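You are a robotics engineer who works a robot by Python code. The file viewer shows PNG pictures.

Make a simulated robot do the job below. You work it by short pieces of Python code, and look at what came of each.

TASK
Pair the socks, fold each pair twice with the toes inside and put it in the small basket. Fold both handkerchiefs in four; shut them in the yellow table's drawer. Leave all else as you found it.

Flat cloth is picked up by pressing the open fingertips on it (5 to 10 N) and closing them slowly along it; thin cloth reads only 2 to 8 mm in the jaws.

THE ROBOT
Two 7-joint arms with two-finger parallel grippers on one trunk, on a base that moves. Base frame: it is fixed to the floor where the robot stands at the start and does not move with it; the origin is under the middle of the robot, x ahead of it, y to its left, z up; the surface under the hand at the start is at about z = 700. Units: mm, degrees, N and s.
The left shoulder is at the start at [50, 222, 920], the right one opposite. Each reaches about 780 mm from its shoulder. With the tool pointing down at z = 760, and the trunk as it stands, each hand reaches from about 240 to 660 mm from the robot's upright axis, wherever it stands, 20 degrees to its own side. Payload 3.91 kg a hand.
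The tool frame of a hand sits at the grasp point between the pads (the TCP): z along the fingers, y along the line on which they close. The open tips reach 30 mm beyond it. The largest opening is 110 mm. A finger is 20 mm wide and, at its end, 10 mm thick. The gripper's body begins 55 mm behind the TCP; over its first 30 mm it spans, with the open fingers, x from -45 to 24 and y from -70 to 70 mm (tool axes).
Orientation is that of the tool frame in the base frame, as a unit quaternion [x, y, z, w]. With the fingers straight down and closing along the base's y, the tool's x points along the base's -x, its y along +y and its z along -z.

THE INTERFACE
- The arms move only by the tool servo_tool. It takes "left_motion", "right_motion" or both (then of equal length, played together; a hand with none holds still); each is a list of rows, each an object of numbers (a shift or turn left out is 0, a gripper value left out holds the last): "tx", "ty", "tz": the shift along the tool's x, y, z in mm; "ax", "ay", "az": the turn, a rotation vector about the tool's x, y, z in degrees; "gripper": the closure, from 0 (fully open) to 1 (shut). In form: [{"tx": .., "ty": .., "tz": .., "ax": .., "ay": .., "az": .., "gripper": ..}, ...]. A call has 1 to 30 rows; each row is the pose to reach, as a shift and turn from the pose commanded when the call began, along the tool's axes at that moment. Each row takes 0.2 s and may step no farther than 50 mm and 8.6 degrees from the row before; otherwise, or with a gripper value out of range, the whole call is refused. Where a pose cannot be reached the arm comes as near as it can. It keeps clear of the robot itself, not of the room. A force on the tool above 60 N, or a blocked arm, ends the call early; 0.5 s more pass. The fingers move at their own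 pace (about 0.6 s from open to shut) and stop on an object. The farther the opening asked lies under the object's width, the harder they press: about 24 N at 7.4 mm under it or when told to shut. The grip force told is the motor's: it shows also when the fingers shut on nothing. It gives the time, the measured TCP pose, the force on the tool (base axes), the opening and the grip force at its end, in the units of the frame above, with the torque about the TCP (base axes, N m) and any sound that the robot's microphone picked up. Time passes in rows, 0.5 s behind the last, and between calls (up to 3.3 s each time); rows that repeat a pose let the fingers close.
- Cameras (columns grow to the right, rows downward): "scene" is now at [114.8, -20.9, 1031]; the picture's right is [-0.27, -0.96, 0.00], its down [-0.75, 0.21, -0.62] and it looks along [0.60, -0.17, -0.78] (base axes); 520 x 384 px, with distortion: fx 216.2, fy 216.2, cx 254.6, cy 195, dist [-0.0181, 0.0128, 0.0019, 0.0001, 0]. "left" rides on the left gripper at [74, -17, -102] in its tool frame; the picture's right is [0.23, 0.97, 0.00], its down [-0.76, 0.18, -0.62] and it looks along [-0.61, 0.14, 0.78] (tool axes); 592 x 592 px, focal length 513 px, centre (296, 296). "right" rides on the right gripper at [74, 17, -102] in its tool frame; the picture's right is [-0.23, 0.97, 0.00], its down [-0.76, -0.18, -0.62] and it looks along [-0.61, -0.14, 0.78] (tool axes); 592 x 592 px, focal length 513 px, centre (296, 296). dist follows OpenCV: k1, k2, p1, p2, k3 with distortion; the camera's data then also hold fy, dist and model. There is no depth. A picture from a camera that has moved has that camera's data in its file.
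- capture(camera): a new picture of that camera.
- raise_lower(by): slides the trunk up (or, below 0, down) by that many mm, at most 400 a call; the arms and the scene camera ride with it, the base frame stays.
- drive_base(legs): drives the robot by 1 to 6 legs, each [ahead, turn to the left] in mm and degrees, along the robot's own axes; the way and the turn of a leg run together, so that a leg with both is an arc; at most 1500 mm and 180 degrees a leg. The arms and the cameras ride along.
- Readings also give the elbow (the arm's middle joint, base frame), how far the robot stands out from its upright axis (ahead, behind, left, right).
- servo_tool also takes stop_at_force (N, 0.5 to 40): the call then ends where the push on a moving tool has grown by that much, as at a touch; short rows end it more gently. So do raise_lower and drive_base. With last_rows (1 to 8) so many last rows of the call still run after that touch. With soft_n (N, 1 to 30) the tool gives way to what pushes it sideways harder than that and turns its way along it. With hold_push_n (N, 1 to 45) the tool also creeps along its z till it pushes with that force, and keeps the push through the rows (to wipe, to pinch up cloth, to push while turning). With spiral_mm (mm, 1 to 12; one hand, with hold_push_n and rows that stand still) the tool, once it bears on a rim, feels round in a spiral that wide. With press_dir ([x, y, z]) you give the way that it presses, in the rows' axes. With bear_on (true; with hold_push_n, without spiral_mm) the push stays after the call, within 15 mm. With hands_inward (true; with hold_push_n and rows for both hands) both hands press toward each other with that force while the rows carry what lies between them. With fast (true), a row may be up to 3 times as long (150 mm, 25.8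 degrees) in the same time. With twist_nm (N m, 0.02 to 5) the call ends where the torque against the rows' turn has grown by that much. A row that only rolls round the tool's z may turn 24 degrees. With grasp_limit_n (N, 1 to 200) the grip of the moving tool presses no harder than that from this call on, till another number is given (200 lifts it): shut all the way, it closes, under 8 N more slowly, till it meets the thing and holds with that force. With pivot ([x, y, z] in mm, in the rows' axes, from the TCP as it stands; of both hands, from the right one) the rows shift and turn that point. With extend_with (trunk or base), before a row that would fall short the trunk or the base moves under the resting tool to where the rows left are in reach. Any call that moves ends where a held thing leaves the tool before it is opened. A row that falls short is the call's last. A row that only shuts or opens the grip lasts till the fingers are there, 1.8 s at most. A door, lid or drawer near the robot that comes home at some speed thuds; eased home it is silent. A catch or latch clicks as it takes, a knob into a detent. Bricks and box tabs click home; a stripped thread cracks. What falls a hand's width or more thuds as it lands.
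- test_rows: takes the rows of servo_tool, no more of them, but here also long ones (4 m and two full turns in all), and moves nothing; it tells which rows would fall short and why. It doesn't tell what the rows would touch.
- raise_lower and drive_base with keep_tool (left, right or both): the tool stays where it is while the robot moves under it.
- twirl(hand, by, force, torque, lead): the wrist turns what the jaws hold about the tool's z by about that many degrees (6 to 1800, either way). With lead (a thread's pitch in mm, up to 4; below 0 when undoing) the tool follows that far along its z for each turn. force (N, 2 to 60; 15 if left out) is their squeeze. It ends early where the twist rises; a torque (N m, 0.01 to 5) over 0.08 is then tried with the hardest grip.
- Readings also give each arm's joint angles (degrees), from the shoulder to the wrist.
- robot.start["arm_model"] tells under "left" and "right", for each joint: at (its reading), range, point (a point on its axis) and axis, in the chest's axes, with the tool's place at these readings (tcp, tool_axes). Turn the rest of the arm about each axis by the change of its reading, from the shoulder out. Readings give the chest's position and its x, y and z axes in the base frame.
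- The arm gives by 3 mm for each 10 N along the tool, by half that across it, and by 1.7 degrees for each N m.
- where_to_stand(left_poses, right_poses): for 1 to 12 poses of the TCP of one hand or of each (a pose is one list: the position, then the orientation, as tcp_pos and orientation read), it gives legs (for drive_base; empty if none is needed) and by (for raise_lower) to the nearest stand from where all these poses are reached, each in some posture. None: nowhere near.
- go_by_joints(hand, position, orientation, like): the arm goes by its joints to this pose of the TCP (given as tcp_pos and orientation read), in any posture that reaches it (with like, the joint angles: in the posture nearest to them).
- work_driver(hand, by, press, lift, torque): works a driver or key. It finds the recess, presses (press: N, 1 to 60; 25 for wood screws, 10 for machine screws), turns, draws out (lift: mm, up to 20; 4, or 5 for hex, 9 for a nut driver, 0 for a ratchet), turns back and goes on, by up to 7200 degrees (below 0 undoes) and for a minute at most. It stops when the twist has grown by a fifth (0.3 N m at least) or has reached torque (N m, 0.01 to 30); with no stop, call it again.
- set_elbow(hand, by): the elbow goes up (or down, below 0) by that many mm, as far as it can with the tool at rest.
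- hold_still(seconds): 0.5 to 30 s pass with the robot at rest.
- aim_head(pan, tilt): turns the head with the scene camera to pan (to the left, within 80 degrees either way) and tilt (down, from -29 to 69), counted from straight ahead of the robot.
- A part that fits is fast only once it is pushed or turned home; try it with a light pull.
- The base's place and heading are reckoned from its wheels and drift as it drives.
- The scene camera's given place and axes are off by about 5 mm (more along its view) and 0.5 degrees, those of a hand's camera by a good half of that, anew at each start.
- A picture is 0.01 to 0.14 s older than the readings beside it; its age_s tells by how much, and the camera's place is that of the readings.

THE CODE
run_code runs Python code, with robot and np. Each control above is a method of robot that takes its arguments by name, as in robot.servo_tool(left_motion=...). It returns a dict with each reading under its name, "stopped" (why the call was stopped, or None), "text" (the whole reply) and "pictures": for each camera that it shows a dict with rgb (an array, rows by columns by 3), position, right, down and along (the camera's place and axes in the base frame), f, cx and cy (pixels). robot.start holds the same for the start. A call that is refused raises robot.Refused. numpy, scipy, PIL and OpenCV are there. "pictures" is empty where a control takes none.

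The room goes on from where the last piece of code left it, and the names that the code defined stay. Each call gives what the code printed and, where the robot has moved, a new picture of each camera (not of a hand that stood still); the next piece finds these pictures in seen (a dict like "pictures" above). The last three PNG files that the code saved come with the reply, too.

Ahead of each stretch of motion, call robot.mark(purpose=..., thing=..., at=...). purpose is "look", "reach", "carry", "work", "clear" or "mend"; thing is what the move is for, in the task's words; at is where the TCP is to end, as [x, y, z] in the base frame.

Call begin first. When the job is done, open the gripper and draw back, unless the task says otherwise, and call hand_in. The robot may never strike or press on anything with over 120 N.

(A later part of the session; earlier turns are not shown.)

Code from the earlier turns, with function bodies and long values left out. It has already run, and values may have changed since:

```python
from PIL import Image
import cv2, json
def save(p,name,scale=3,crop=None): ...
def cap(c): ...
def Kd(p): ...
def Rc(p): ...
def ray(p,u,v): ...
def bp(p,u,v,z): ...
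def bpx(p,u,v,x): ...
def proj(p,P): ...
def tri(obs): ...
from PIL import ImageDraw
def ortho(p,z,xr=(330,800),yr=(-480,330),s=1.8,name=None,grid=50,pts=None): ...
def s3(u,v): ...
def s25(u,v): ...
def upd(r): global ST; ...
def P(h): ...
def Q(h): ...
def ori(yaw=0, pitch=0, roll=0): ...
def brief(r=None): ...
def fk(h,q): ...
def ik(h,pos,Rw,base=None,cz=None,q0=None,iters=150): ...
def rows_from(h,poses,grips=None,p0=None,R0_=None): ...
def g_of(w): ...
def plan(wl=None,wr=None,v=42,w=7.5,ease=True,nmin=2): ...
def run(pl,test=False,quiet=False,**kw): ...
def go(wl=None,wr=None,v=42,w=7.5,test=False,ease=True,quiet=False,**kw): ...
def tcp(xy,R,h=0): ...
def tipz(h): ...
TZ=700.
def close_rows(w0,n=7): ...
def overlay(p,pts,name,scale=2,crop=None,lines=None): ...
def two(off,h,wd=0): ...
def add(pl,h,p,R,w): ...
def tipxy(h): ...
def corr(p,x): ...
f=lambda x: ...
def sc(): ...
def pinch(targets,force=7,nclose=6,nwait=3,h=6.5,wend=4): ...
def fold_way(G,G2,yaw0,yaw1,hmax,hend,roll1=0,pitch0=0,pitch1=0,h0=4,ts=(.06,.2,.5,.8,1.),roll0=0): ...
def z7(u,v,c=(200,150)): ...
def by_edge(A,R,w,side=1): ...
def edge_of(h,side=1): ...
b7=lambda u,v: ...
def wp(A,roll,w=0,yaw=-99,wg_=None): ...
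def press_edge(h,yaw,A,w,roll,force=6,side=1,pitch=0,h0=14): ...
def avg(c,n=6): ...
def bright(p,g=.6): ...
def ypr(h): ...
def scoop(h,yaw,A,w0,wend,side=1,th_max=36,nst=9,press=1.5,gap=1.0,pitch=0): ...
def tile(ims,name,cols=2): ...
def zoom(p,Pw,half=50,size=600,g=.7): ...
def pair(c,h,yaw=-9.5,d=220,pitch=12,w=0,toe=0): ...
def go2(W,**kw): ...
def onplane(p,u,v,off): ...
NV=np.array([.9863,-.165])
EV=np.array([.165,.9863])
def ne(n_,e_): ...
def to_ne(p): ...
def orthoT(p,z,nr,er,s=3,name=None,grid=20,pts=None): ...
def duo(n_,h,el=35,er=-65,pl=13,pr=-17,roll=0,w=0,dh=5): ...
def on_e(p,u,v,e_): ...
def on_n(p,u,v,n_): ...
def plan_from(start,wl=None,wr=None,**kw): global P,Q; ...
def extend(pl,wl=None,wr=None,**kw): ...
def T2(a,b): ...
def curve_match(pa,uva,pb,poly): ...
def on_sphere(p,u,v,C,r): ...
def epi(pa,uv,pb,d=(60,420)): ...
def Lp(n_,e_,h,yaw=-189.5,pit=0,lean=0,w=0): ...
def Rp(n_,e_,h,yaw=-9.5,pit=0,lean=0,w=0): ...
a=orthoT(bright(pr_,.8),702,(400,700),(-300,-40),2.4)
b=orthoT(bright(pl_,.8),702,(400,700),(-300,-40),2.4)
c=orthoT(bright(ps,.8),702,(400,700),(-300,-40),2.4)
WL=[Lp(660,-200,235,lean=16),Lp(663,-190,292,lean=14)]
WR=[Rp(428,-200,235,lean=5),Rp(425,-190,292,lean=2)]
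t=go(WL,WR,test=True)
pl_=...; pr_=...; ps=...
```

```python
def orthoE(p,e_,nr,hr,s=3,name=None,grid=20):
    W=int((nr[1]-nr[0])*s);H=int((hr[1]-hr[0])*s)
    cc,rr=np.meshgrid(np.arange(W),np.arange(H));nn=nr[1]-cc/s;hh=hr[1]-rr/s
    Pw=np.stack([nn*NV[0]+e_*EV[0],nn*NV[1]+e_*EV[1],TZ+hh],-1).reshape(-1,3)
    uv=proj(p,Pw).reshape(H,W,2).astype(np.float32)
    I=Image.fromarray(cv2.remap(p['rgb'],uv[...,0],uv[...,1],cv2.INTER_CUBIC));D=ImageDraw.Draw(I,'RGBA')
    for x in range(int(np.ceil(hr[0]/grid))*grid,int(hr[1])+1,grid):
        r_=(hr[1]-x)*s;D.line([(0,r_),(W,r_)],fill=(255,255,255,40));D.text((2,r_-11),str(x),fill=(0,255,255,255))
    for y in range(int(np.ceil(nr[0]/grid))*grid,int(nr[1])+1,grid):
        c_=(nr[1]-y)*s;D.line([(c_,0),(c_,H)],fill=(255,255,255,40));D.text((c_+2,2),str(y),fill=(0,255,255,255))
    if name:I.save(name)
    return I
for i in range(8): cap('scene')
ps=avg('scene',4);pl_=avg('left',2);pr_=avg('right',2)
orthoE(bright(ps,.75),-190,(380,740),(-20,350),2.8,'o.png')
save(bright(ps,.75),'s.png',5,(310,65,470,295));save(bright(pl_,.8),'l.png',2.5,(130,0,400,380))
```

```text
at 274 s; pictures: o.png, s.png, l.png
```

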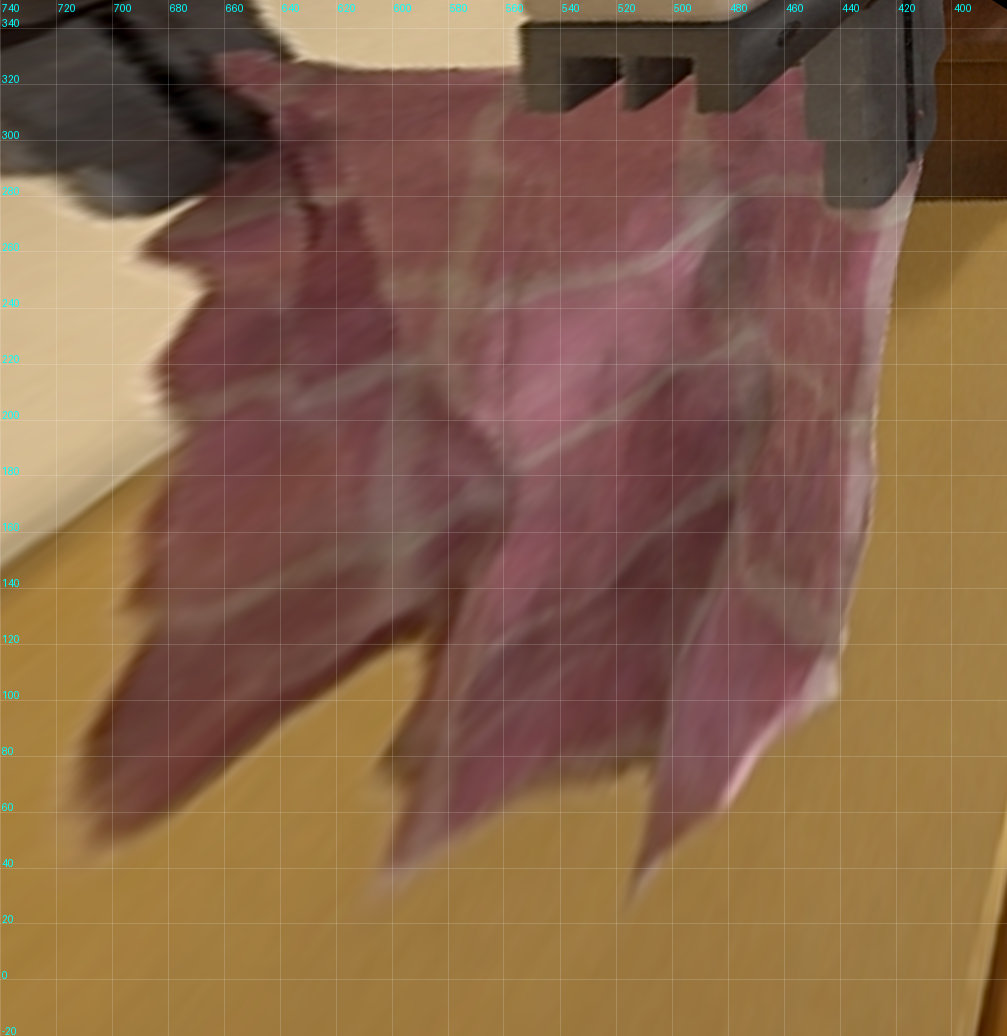

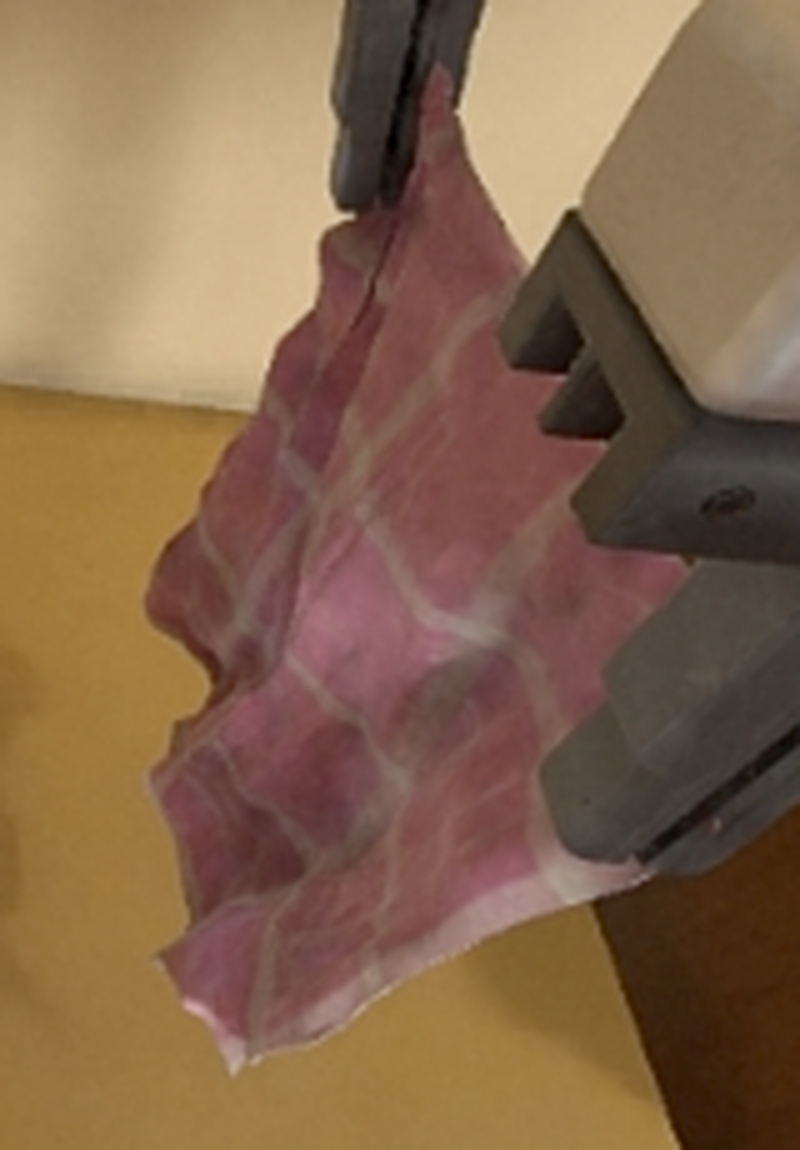

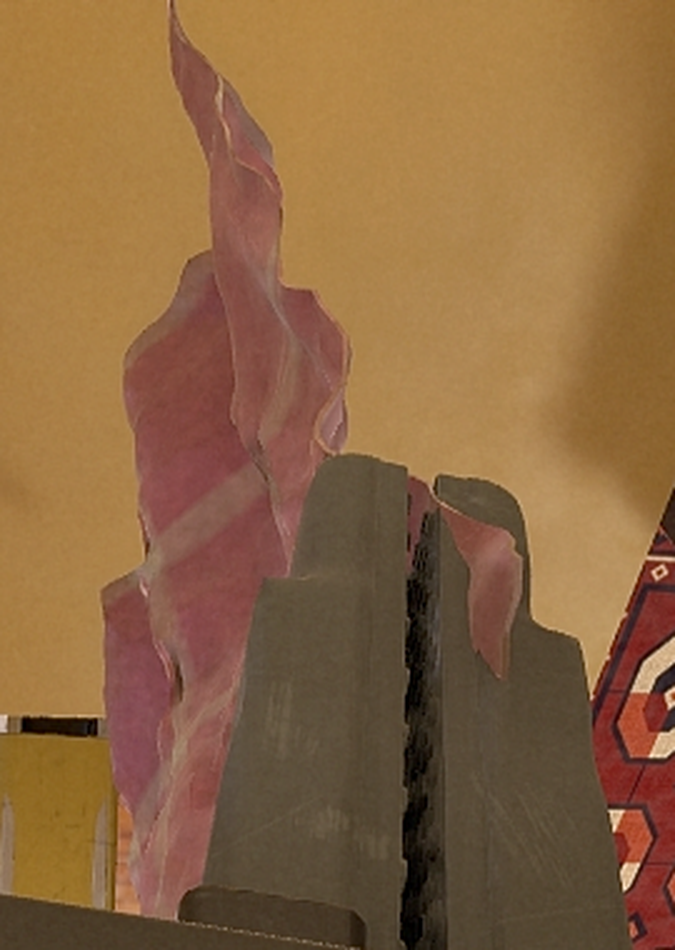

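```python
path=[(-172,287,13,2),(-138,279,12,2),(-110,268,11,2),(-122,247,12,3),(-158,223,14,4),(-198,196,17,6),(-236,162,20,8),(-266,130,23,10),(-278,112,25,12)]
pl={'left':([],[]),'right':([],[])}
for i,(e_,h_,la,lb) in enumerate(path):
    s=min(1,i/3)*1.5
    add(pl,'left',*Lp(663+s,e_,h_,lean=la));add(pl,'right',*Rp(425-s,e_,h_,lean=lb))
t=run(pl,test=True)
if 'every row' in t['text']:
    robot.mark(purpose='work',thing='pink handkerchief, first fold: lay the lower half',at=[float(a) for a in pl['left'][0][-1][0]])
    run(pl)
    pl_=avg('left',2);pr_=avg('right',2);ps=avg('scene',3)
    save(bright(ps,.8),'s.png',5,(220,115,440,315))
    a=orthoT(bright(pr_,.8),702,(400,720),(-320,-60),2.4);b=orthoT(bright(pl_,.8),702,(400,720),(-320,-60),2.4);c=orthoT(bright(ps,.8),702,(400,720),(-320,-60),2.4);tile([a,b,c],'o.png',3)
```

```text
9 rows: every row is in reach
Traceback (most recent call last):
  File "code123", line 9, in <module>
    run(pl)
    ~~~^^^^
  File "code7", line 50, in run
    r=upd(robot.servo_tool(**{h+'_motion':rows_from(h,pl[h][0][k:k+ch],pl[h][1][k:k+ch]) for h in pl},**kw));k+=ch
          ~~~~~~~~~~~~~~~~^^^^^^^^^^^^^^^^^^^^^^^^^^^^^^^^^^^^^^^^^^^^^^^^^^^^^^^^^^^^^^^^^^^^^^^^^^^^^^^^^
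Refused: row 7 steps farther than a row can; nothing moved
at 274 s; pictures: scene
```

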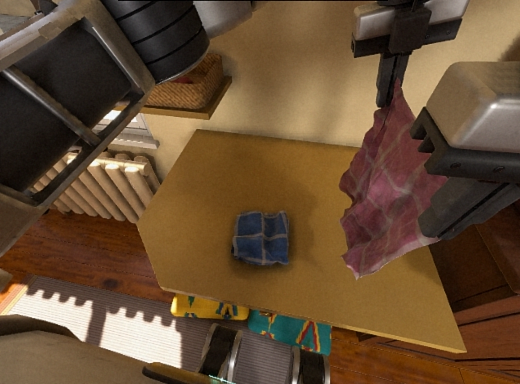

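```python
path=[(-172,287,13,2),(-138,279,12,2),(-110,268,11,2),(-122,247,12,3),(-158,224,14,4),(-196,200,17,6),(-230,170,20,8),(-260,138,23,10),(-276,116,25,12)]
pl={'left':([],[]),'right':([],[])}
for i,(e_,h_,la,lb) in enumerate(path):
    s=min(1,i/3)*1.5
    add(pl,'left',*Lp(663+s,e_,h_,lean=la));add(pl,'right',*Rp(425-s,e_,h_,lean=lb))
run(pl)
def look3(nr=(400,720),er=(-320,-60),z=702,s=2.4):
    global pl_,pr_,ps
    pl_=avg('left',2);pr_=avg('right',2);ps=avg('scene',3)
    tile([orthoT(bright(p,.8),z,nr,er,s) for p in (pr_,pl_,ps)],'o.png',3)
look3();save(bright(ps,.8),'s.png',5,(220,115,440,315))
```

```text
t=276.5 stopped=None base=[158.6, -85.0, -12.1] chestz=1053
 left pos=[612.5, -369.8, 842.5] ypr=(170,-0,25) F=[-1.6, 0.1, -1.2] w=1.8 gf=23.7 q=[81.0, -13.5, -81.1, 45.8, 88.5, -70.1, -121.1] el=[511.0, -26.0, 1011.0]
 right pos=[373.1, -336.2, 845.2] ypr=(-9,0,-12) F=[0.6, -0.6, -2.3] w=1.8 gf=15.6 q=[114.8, 47.2, -121.5, 143.8, -90.3, 81.1, -90.7] el=[313.0, -559.0, 1133.0] ["left joints allow a turn about the tool's z of: [50.0, -290.0]", "right joints allow a turn about the tool's z of: [260.0, -80.0]"]
at 277 s; pictures: scene, right, left, o.png, s.png
```

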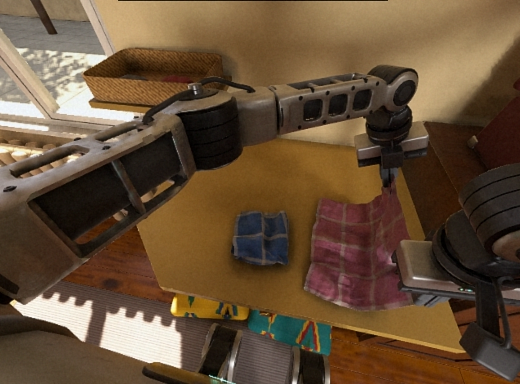

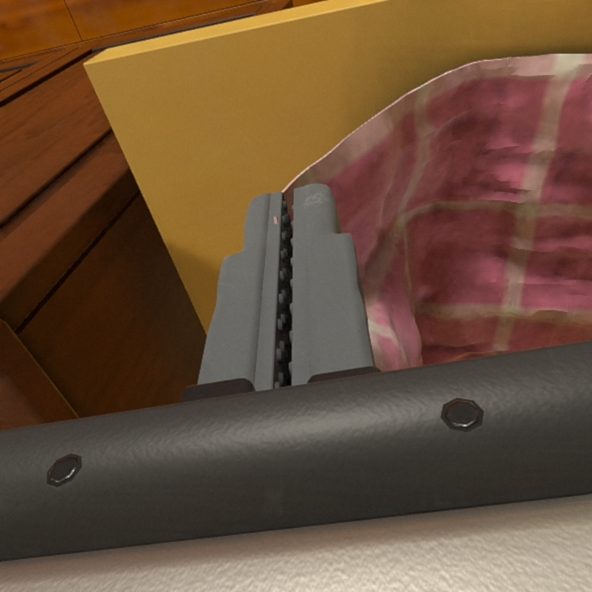

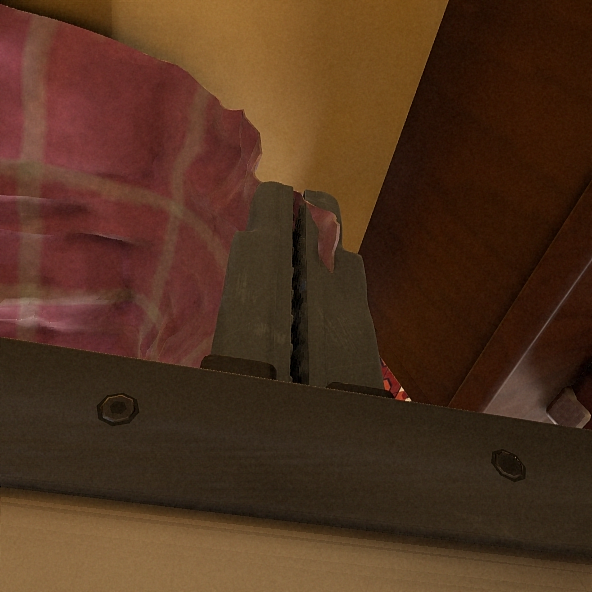

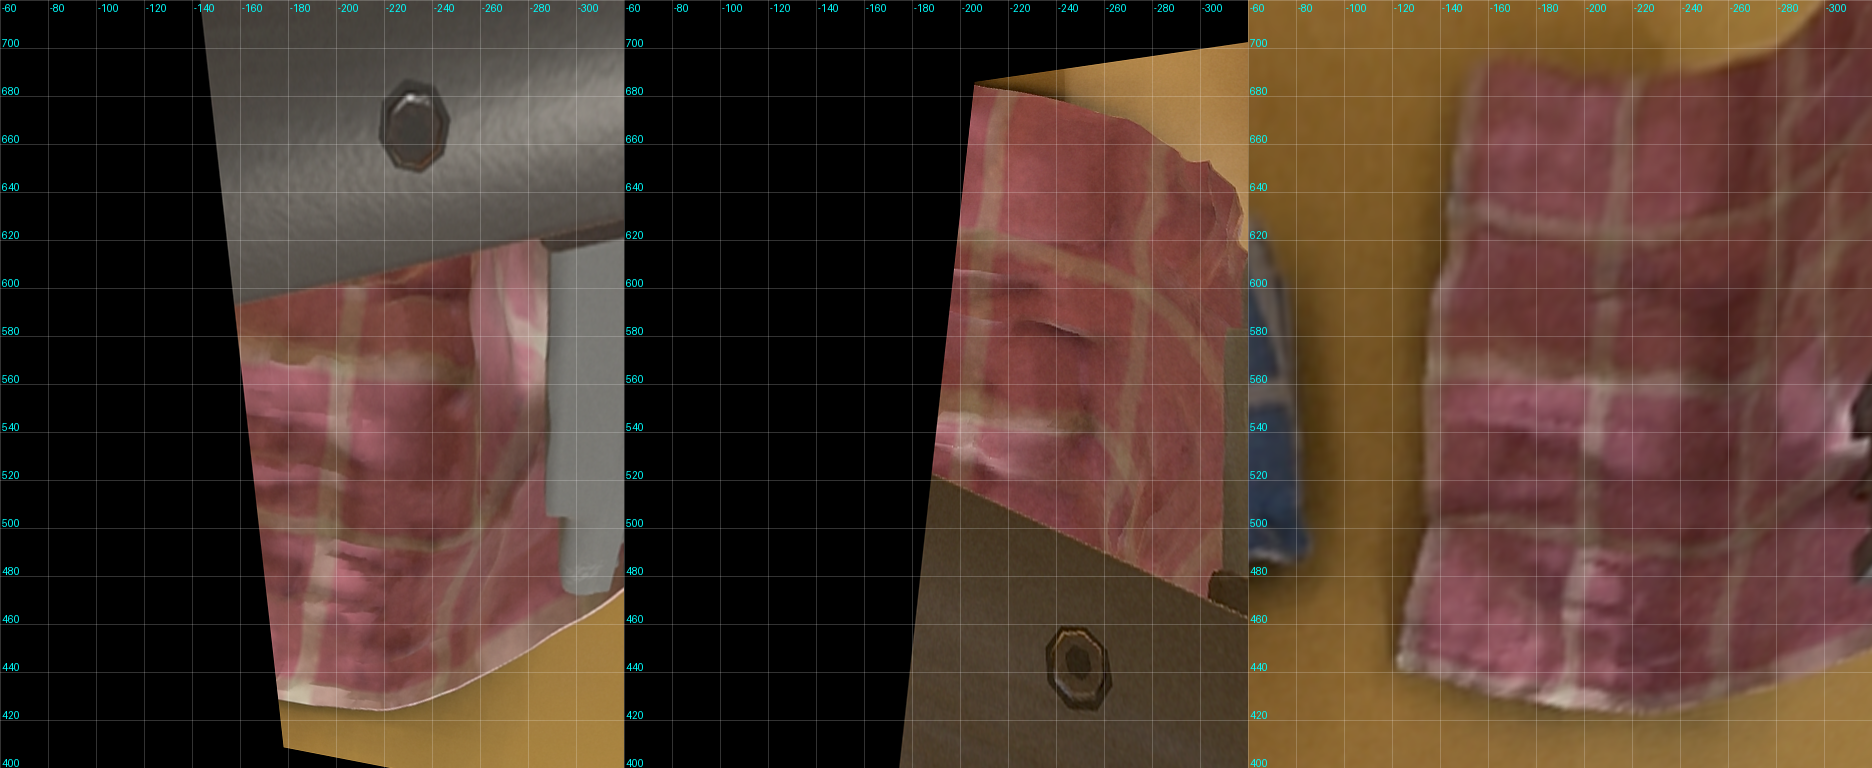

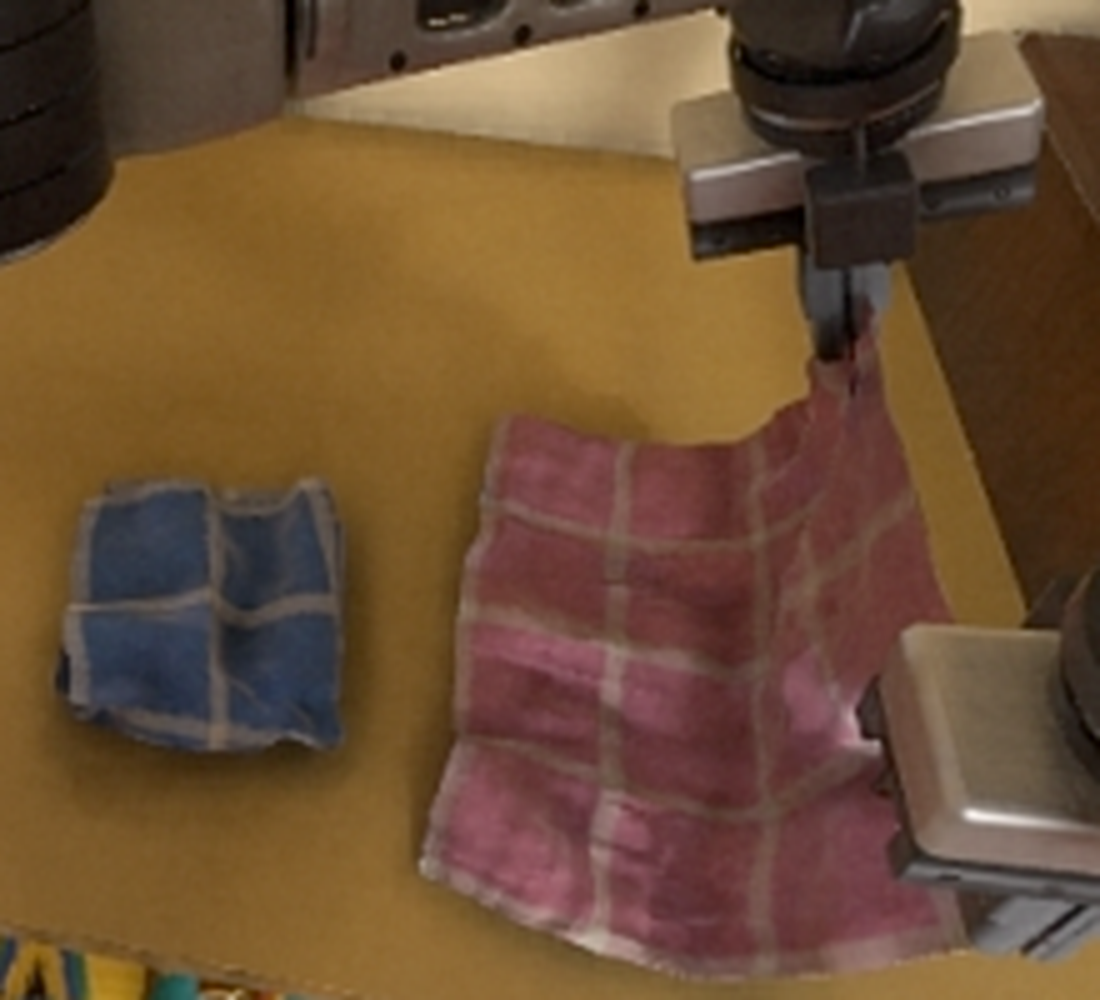

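```python
U=np.array([.992,-.123]);V=np.array([.123,.992])
F0=np.array([568,-137.5])-134*V-1.5*U   # middle of the fold line
def over(x,h,la,lb,turn=-7,d=241,w=0,du=0):
    c=F0+x*V+du*U
    a=c+U*d/2;b=c-U*d/2
    return Lp(a[0],a[1],h,-189.5+turn,0,la,w),Rp(b[0],b[1],h,-9.5+turn,0,lb,w)
Wo=[over(-2,99,25,15,-4),over(25,84,27,20,-6),over(60,57,30,26),over(86,30,32,31),over(98,14,33,33)]
t=go2(Wo,test=True)
if 'every row' in t['text']:
    robot.mark(purpose='work',thing='pink handkerchief, first fold',at=[float(a) for a in Wo[-1][0][0]])
    go2(Wo,v=20)
    look3(z=705)
```

```text
6 rows: every row is in reach
t=279.1 stopped=None base=[158.6, -85.0, -12.1] chestz=1055
 left pos=[645.3, -282.1, 739.4] ypr=(164,-0,33) F=[-1.0, 0.5, -0.7] w=1.8 gf=23.8 q=[66.3, 3.3, -78.6, 53.8, 90.8, -61.5, -142.7] el=[522.0, 60.0, 939.0]
 right pos=[415.4, -213.4, 738.8] ypr=(-16,0,-33) F=[-0.1, 0.1, -1.5] w=1.8 gf=15.4 q=[92.0, -1.1, -123.3, 106.7, -85.7, 88.6, -69.9] el=[457.0, -356.0, 1055.0] ["left joints allow a turn about the tool's z of: [20.0, -310.0]", "right joints allow a turn about the tool's z of: [250.0, -100.0]"]
at 279 s; pictures: scene, right, left, o.png
```

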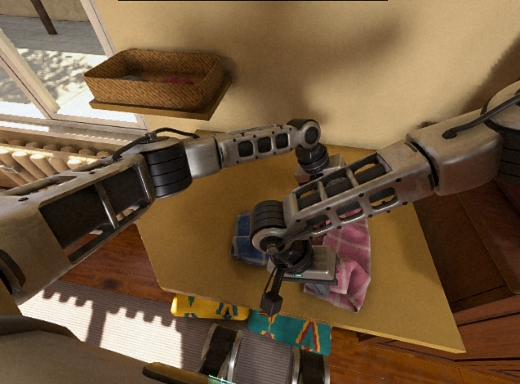

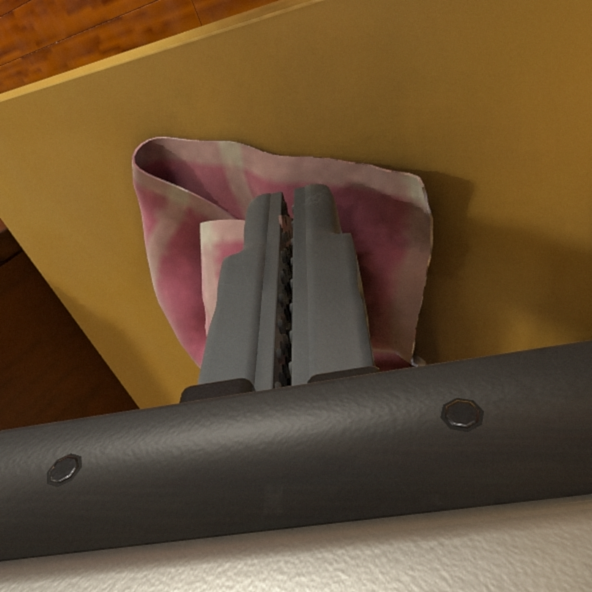

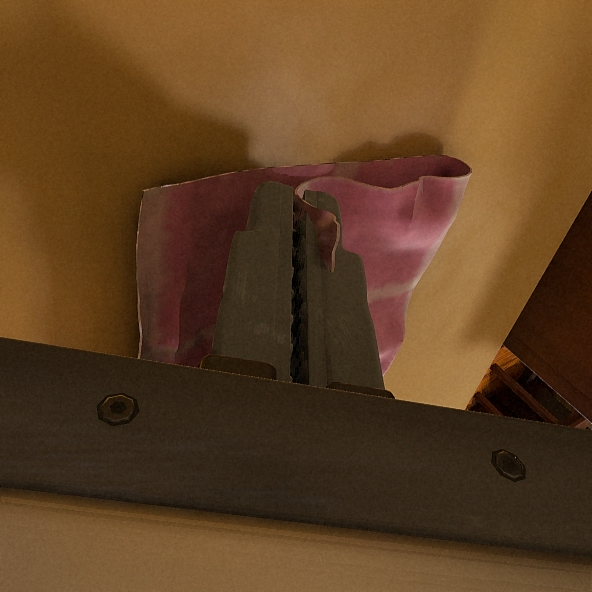

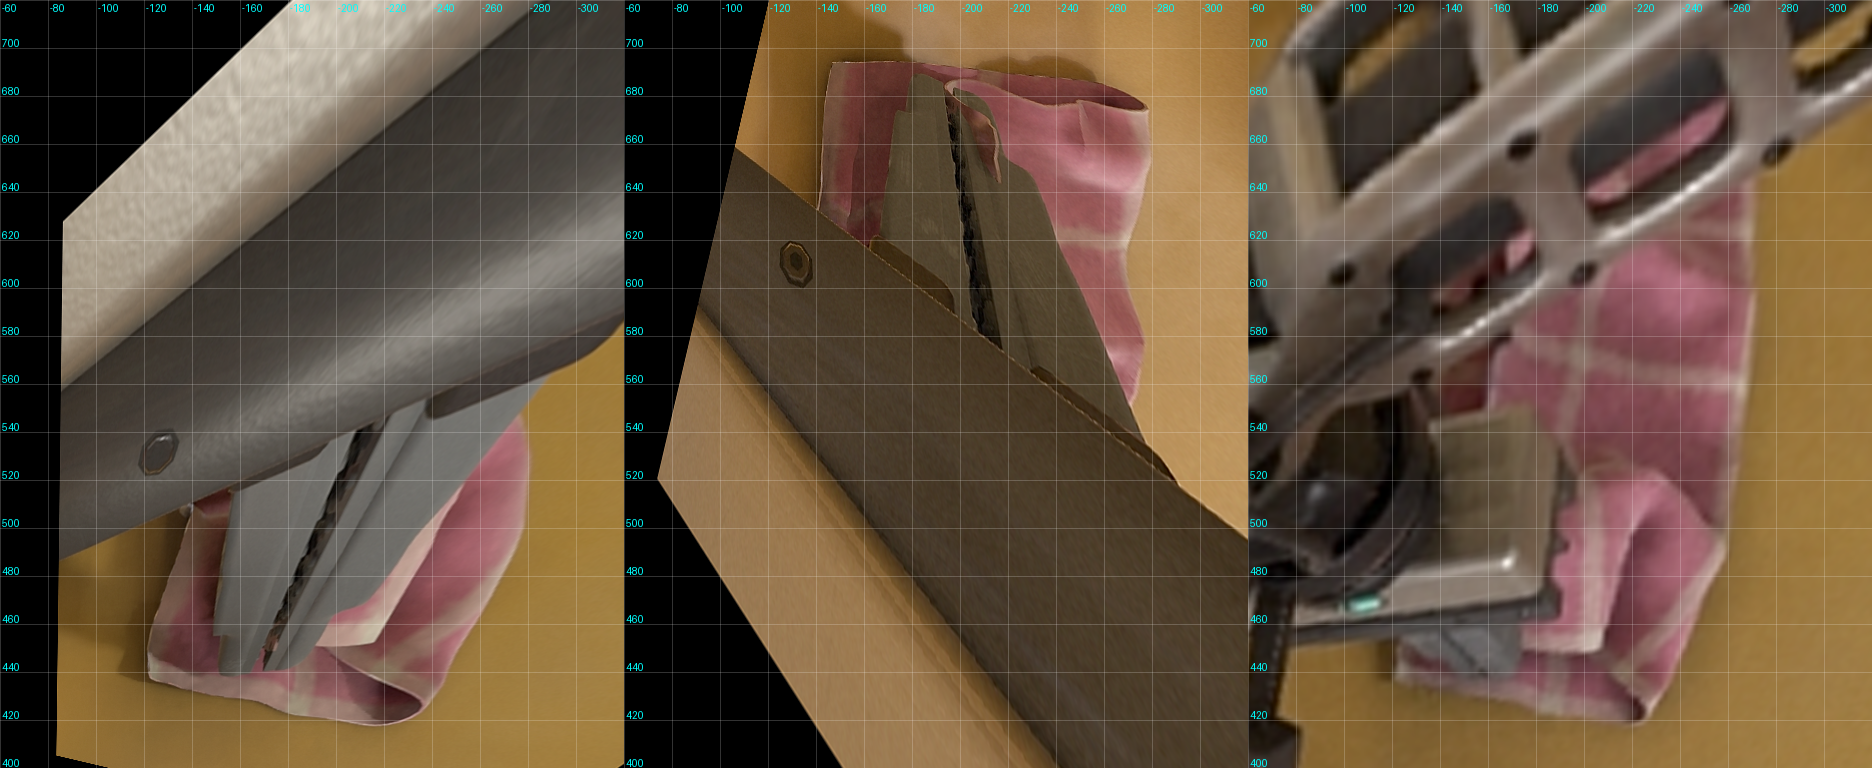

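```python
F0=np.array([565,-134.])-134*V
def over2(xl,hl,xr,hr,la,lb,pr=-25,ul=119,ur=-125,pl_=0,w=0,turn=-6):
    a=F0+xl*V+ul*U;b=F0+xr*V+ur*U
    return Lp(a[0],a[1],hl,-189.5+turn,pl_,la,w),Rp(b[0],b[1],hr,-9.5+turn,pr,lb,w)
print(to_ne((P('left')+Q('left').apply([0,0,30]))[:2]),to_ne((P('right')+Q('right').apply([0,0,30]))[:2]),F0+98*V+119*U,F0+98*V-122*U)
Wb=[over2(70,60,80,72,31,28,-10,ur=-123),over2(20,90,15,114,28,18,-20,ur=-122),over2(-12,86,-30,108,27,10,-25,ur=-123)]
Wo=[over2(4,94,2,117,27,14,ur=-123),over2(34,86,42,107,28,20,ur=-123),over2(63,67,79,83,30,26,ur=-123),over2(86,40,105,50,32,31,ur=-124),over2(99,16,118,19,33,33,ur=-124)]
t=go2(Wb+Wo,test=True)
for a,b in (Wb[-1],Wo[-1]): print(ik('left',a[0],a[1]),ik('right',b[0],b[1]))
```

```text
[ 681.1243265 -187.975409 ] [ 442.98173532 -158.26055648] [ 678.62  -184.349] [ 439.548 -154.706]
12 rows: every row is in reach
(array([  78.,  -20.,  -81.,   31.,   92.,  -68., -136.]), 5.7, 0.5, array([ 491.,  -52., 1001.])) (array([ 105.,   48., -118.,  123.,  -70.,   88., -110.]), 0.0, 0.0, array([ 318., -562., 1100.]))
(array([  66.,    4.,  -79.,   56.,   90.,  -61., -141.]), 0.1, 0.0, array([523.,  68., 938.])) (array([  86.,   -0., -118.,   89.,  -71.,   95.,  -97.]), 0.0, 0.0, array([ 454., -356., 1024.]))
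at 279 s; pictures: scene
```

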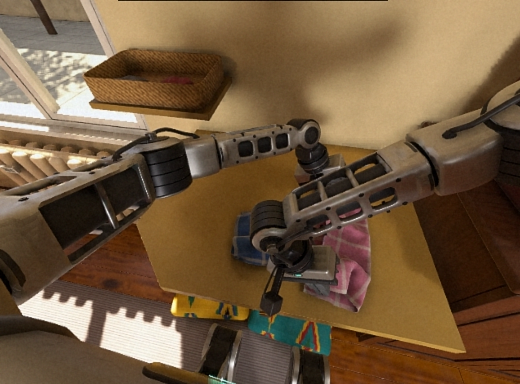

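```python
Wb[-1]=over2(-5,90,-26,110,28,10,-25,ur=-123)
robot.mark(purpose='mend',thing='pink handkerchief, draw out a pleat',at=[float(a) for a in Wb[-1][1][0]])
go2(Wb,v=26)
look3();save(bright(ps,.8),'s.png',5,(260,135,480,335))
```

```text
t=281.3 stopped=None base=[158.6, -85.0, -12.1] chestz=1052
 left pos=[614.1, -378.3, 816.7] ypr=(164,-0,28) F=[0.1, 1.0, 0.3] w=1.8 gf=24.0 q=[76.6, -16.4, -77.2, 38.0, 88.4, -68.7, -134.3] el=[500.0, -38.0, 991.9]
 right pos=[384.8, -342.6, 836.9] ypr=(-15,-25,-10) F=[2.5, 0.4, -1.5] w=1.8 gf=15.6 q=[101.9, 48.6, -113.5, 123.6, -69.9, 90.0, -108.5] el=[320.0, -565.0, 1088.0] ["left joints allow a turn about the tool's z of: [30.0, -300.0]", "right joints allow a turn about the tool's z of: [290.0, -60.0]"]
at 281 s; pictures: scene, right, left, o.png, s.png
```

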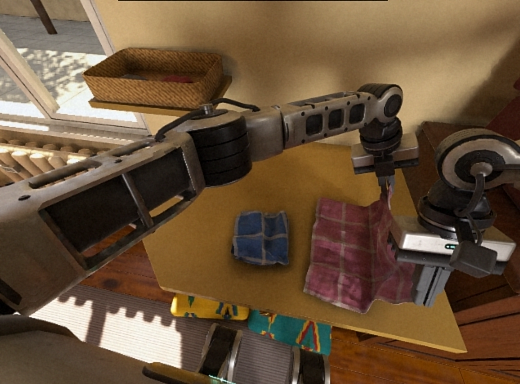

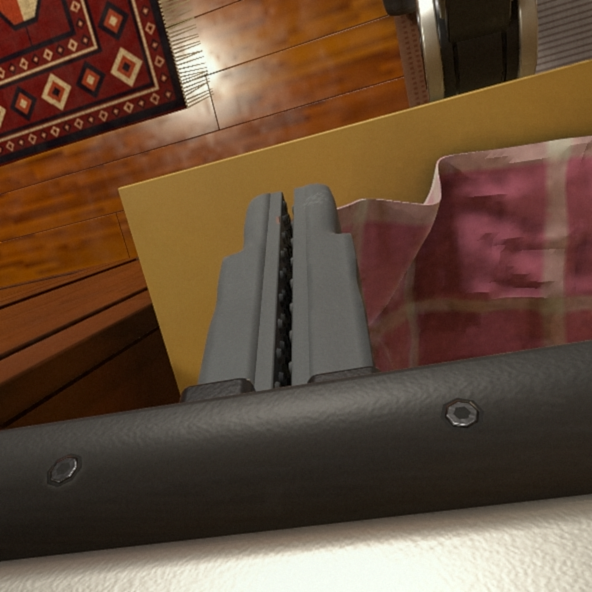

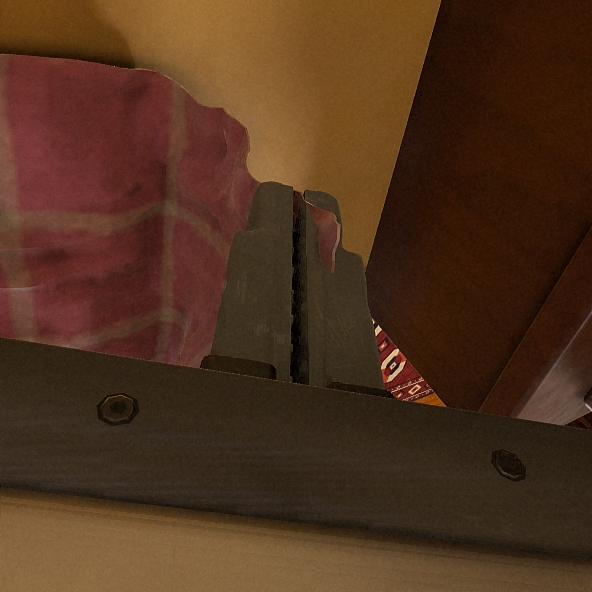

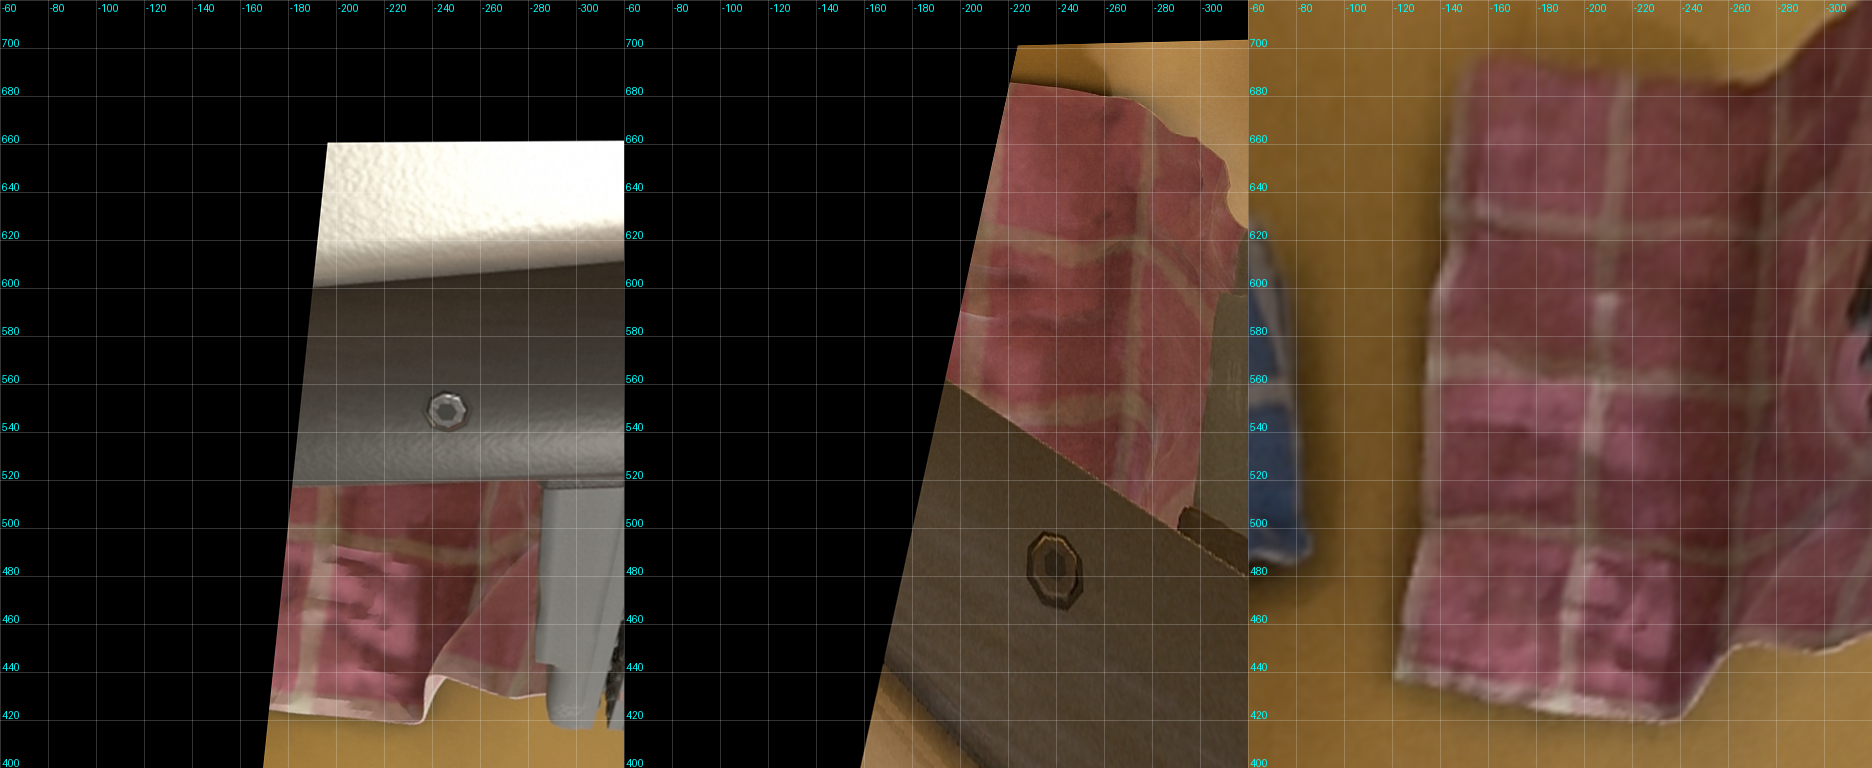

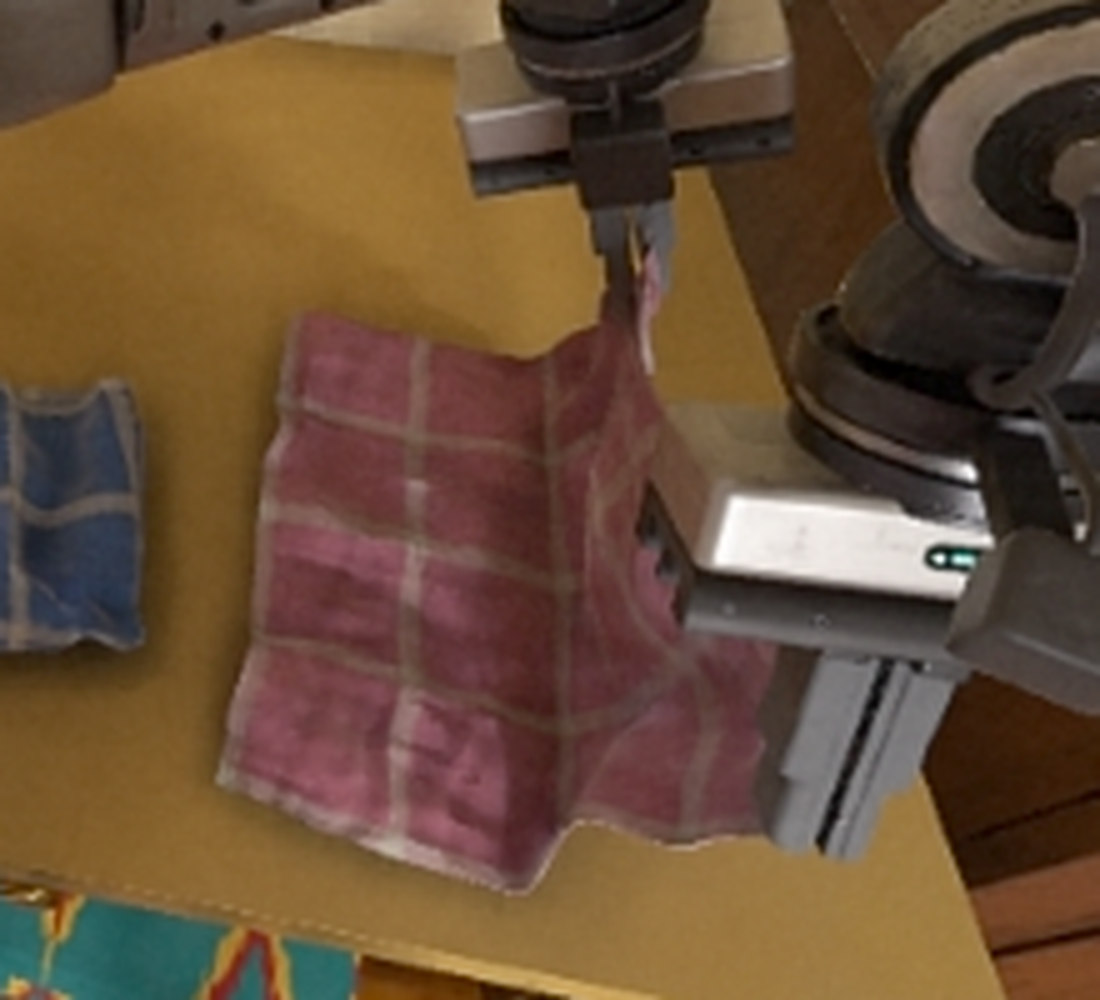

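```python
def T3(uv,sv):
    X,res=tri([(pr_,*uv),(ps,260+sv[0]/5-.5,135+sv[1]/5-.5)]);return np.r_[to_ne(X[:2]),X[2]-TZ].round(0),np.abs(res).max()
print(T3((440,158),(525,892)));print(T3((432,203),(572,822)));print(T3((364,200),(690,845)))
tipR=P('right')+Q('right').apply([0,0,30]);print(to_ne(tipR[:2]),tipR[2]-TZ)
save(bright(pr_,.7),'r.png',4,(220,120,480,380));save(bright(ps,.7),'s.png',10,(350,240,450,330))
```

```text
(array([ 418., -235.,   11.]), np.float64(0.8))
(array([ 435., -241.,   45.]), np.float64(0.7))
(array([ 425., -263.,   76.]), np.float64(1.2))
[ 423.09844901 -278.28248481] 110.12109371091208
at 281 s; pictures: r.png, s.png
```

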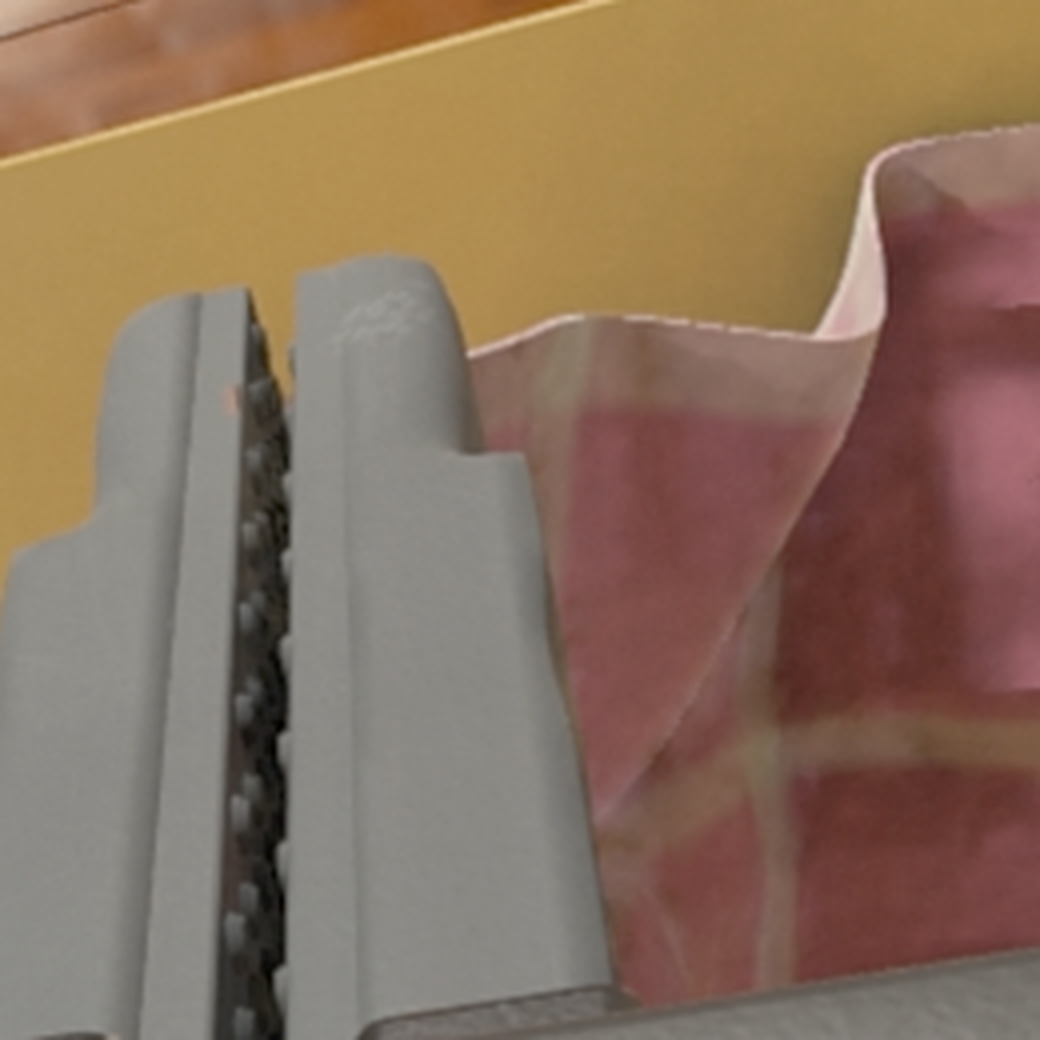

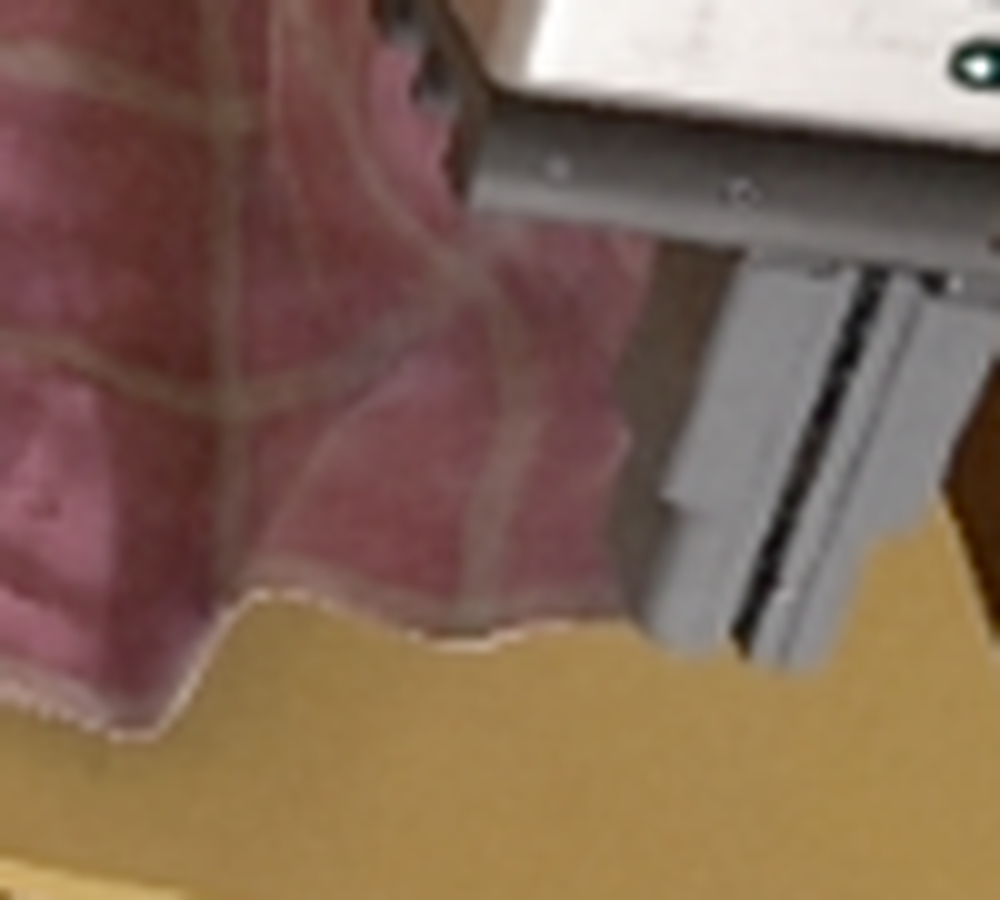

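```python
Wo=[over2(10,92,8,121,28,14,-28,ur=-125),over2(36,85,46,112,28,20,-29,ur=-125),over2(64,67,84,87,30,26,-30,ur=-125),over2(88,40,111,53,32,31,-30,ur=-125),over2(102,17,124,20,33,33,-30,ur=-125)]
t=go2(Wo,test=True)
if 'every row' in t['text']:
    robot.mark(purpose='work',thing='pink handkerchief, first fold',at=[float(a) for a in Wo[-1][1][0]])
    go2(Wo,v=20)
    look3(z=705)
```

```text
7 rows: every row is in reach
t=284.4 stopped=None base=[158.6, -85.0, -12.1] chestz=1053
 left pos=[643.8, -273.8, 742.3] ypr=(165,0,33) F=[0.1, -0.3, -0.4] w=1.8 gf=24.8 q=[66.5, 5.6, -78.9, 57.5, 90.5, -61.5, -139.9] el=[525.0, 71.0, 938.0]
 right pos=[429.6, -186.8, 741.9] ypr=(-16,-30,-32) F=[-0.1, 0.3, -1.3] w=1.8 gf=15.8 q=[85.6, -2.0, -118.9, 84.9, -66.0, 95.9, -102.5] el=[456.0, -350.0, 1021.0] ["left joints allow a turn about the tool's z of: [30.0, -310.0]", "right joints allow a turn about the tool's z of: [290.0, -70.0]"]
at 284 s; pictures: scene, right, left, o.png
```

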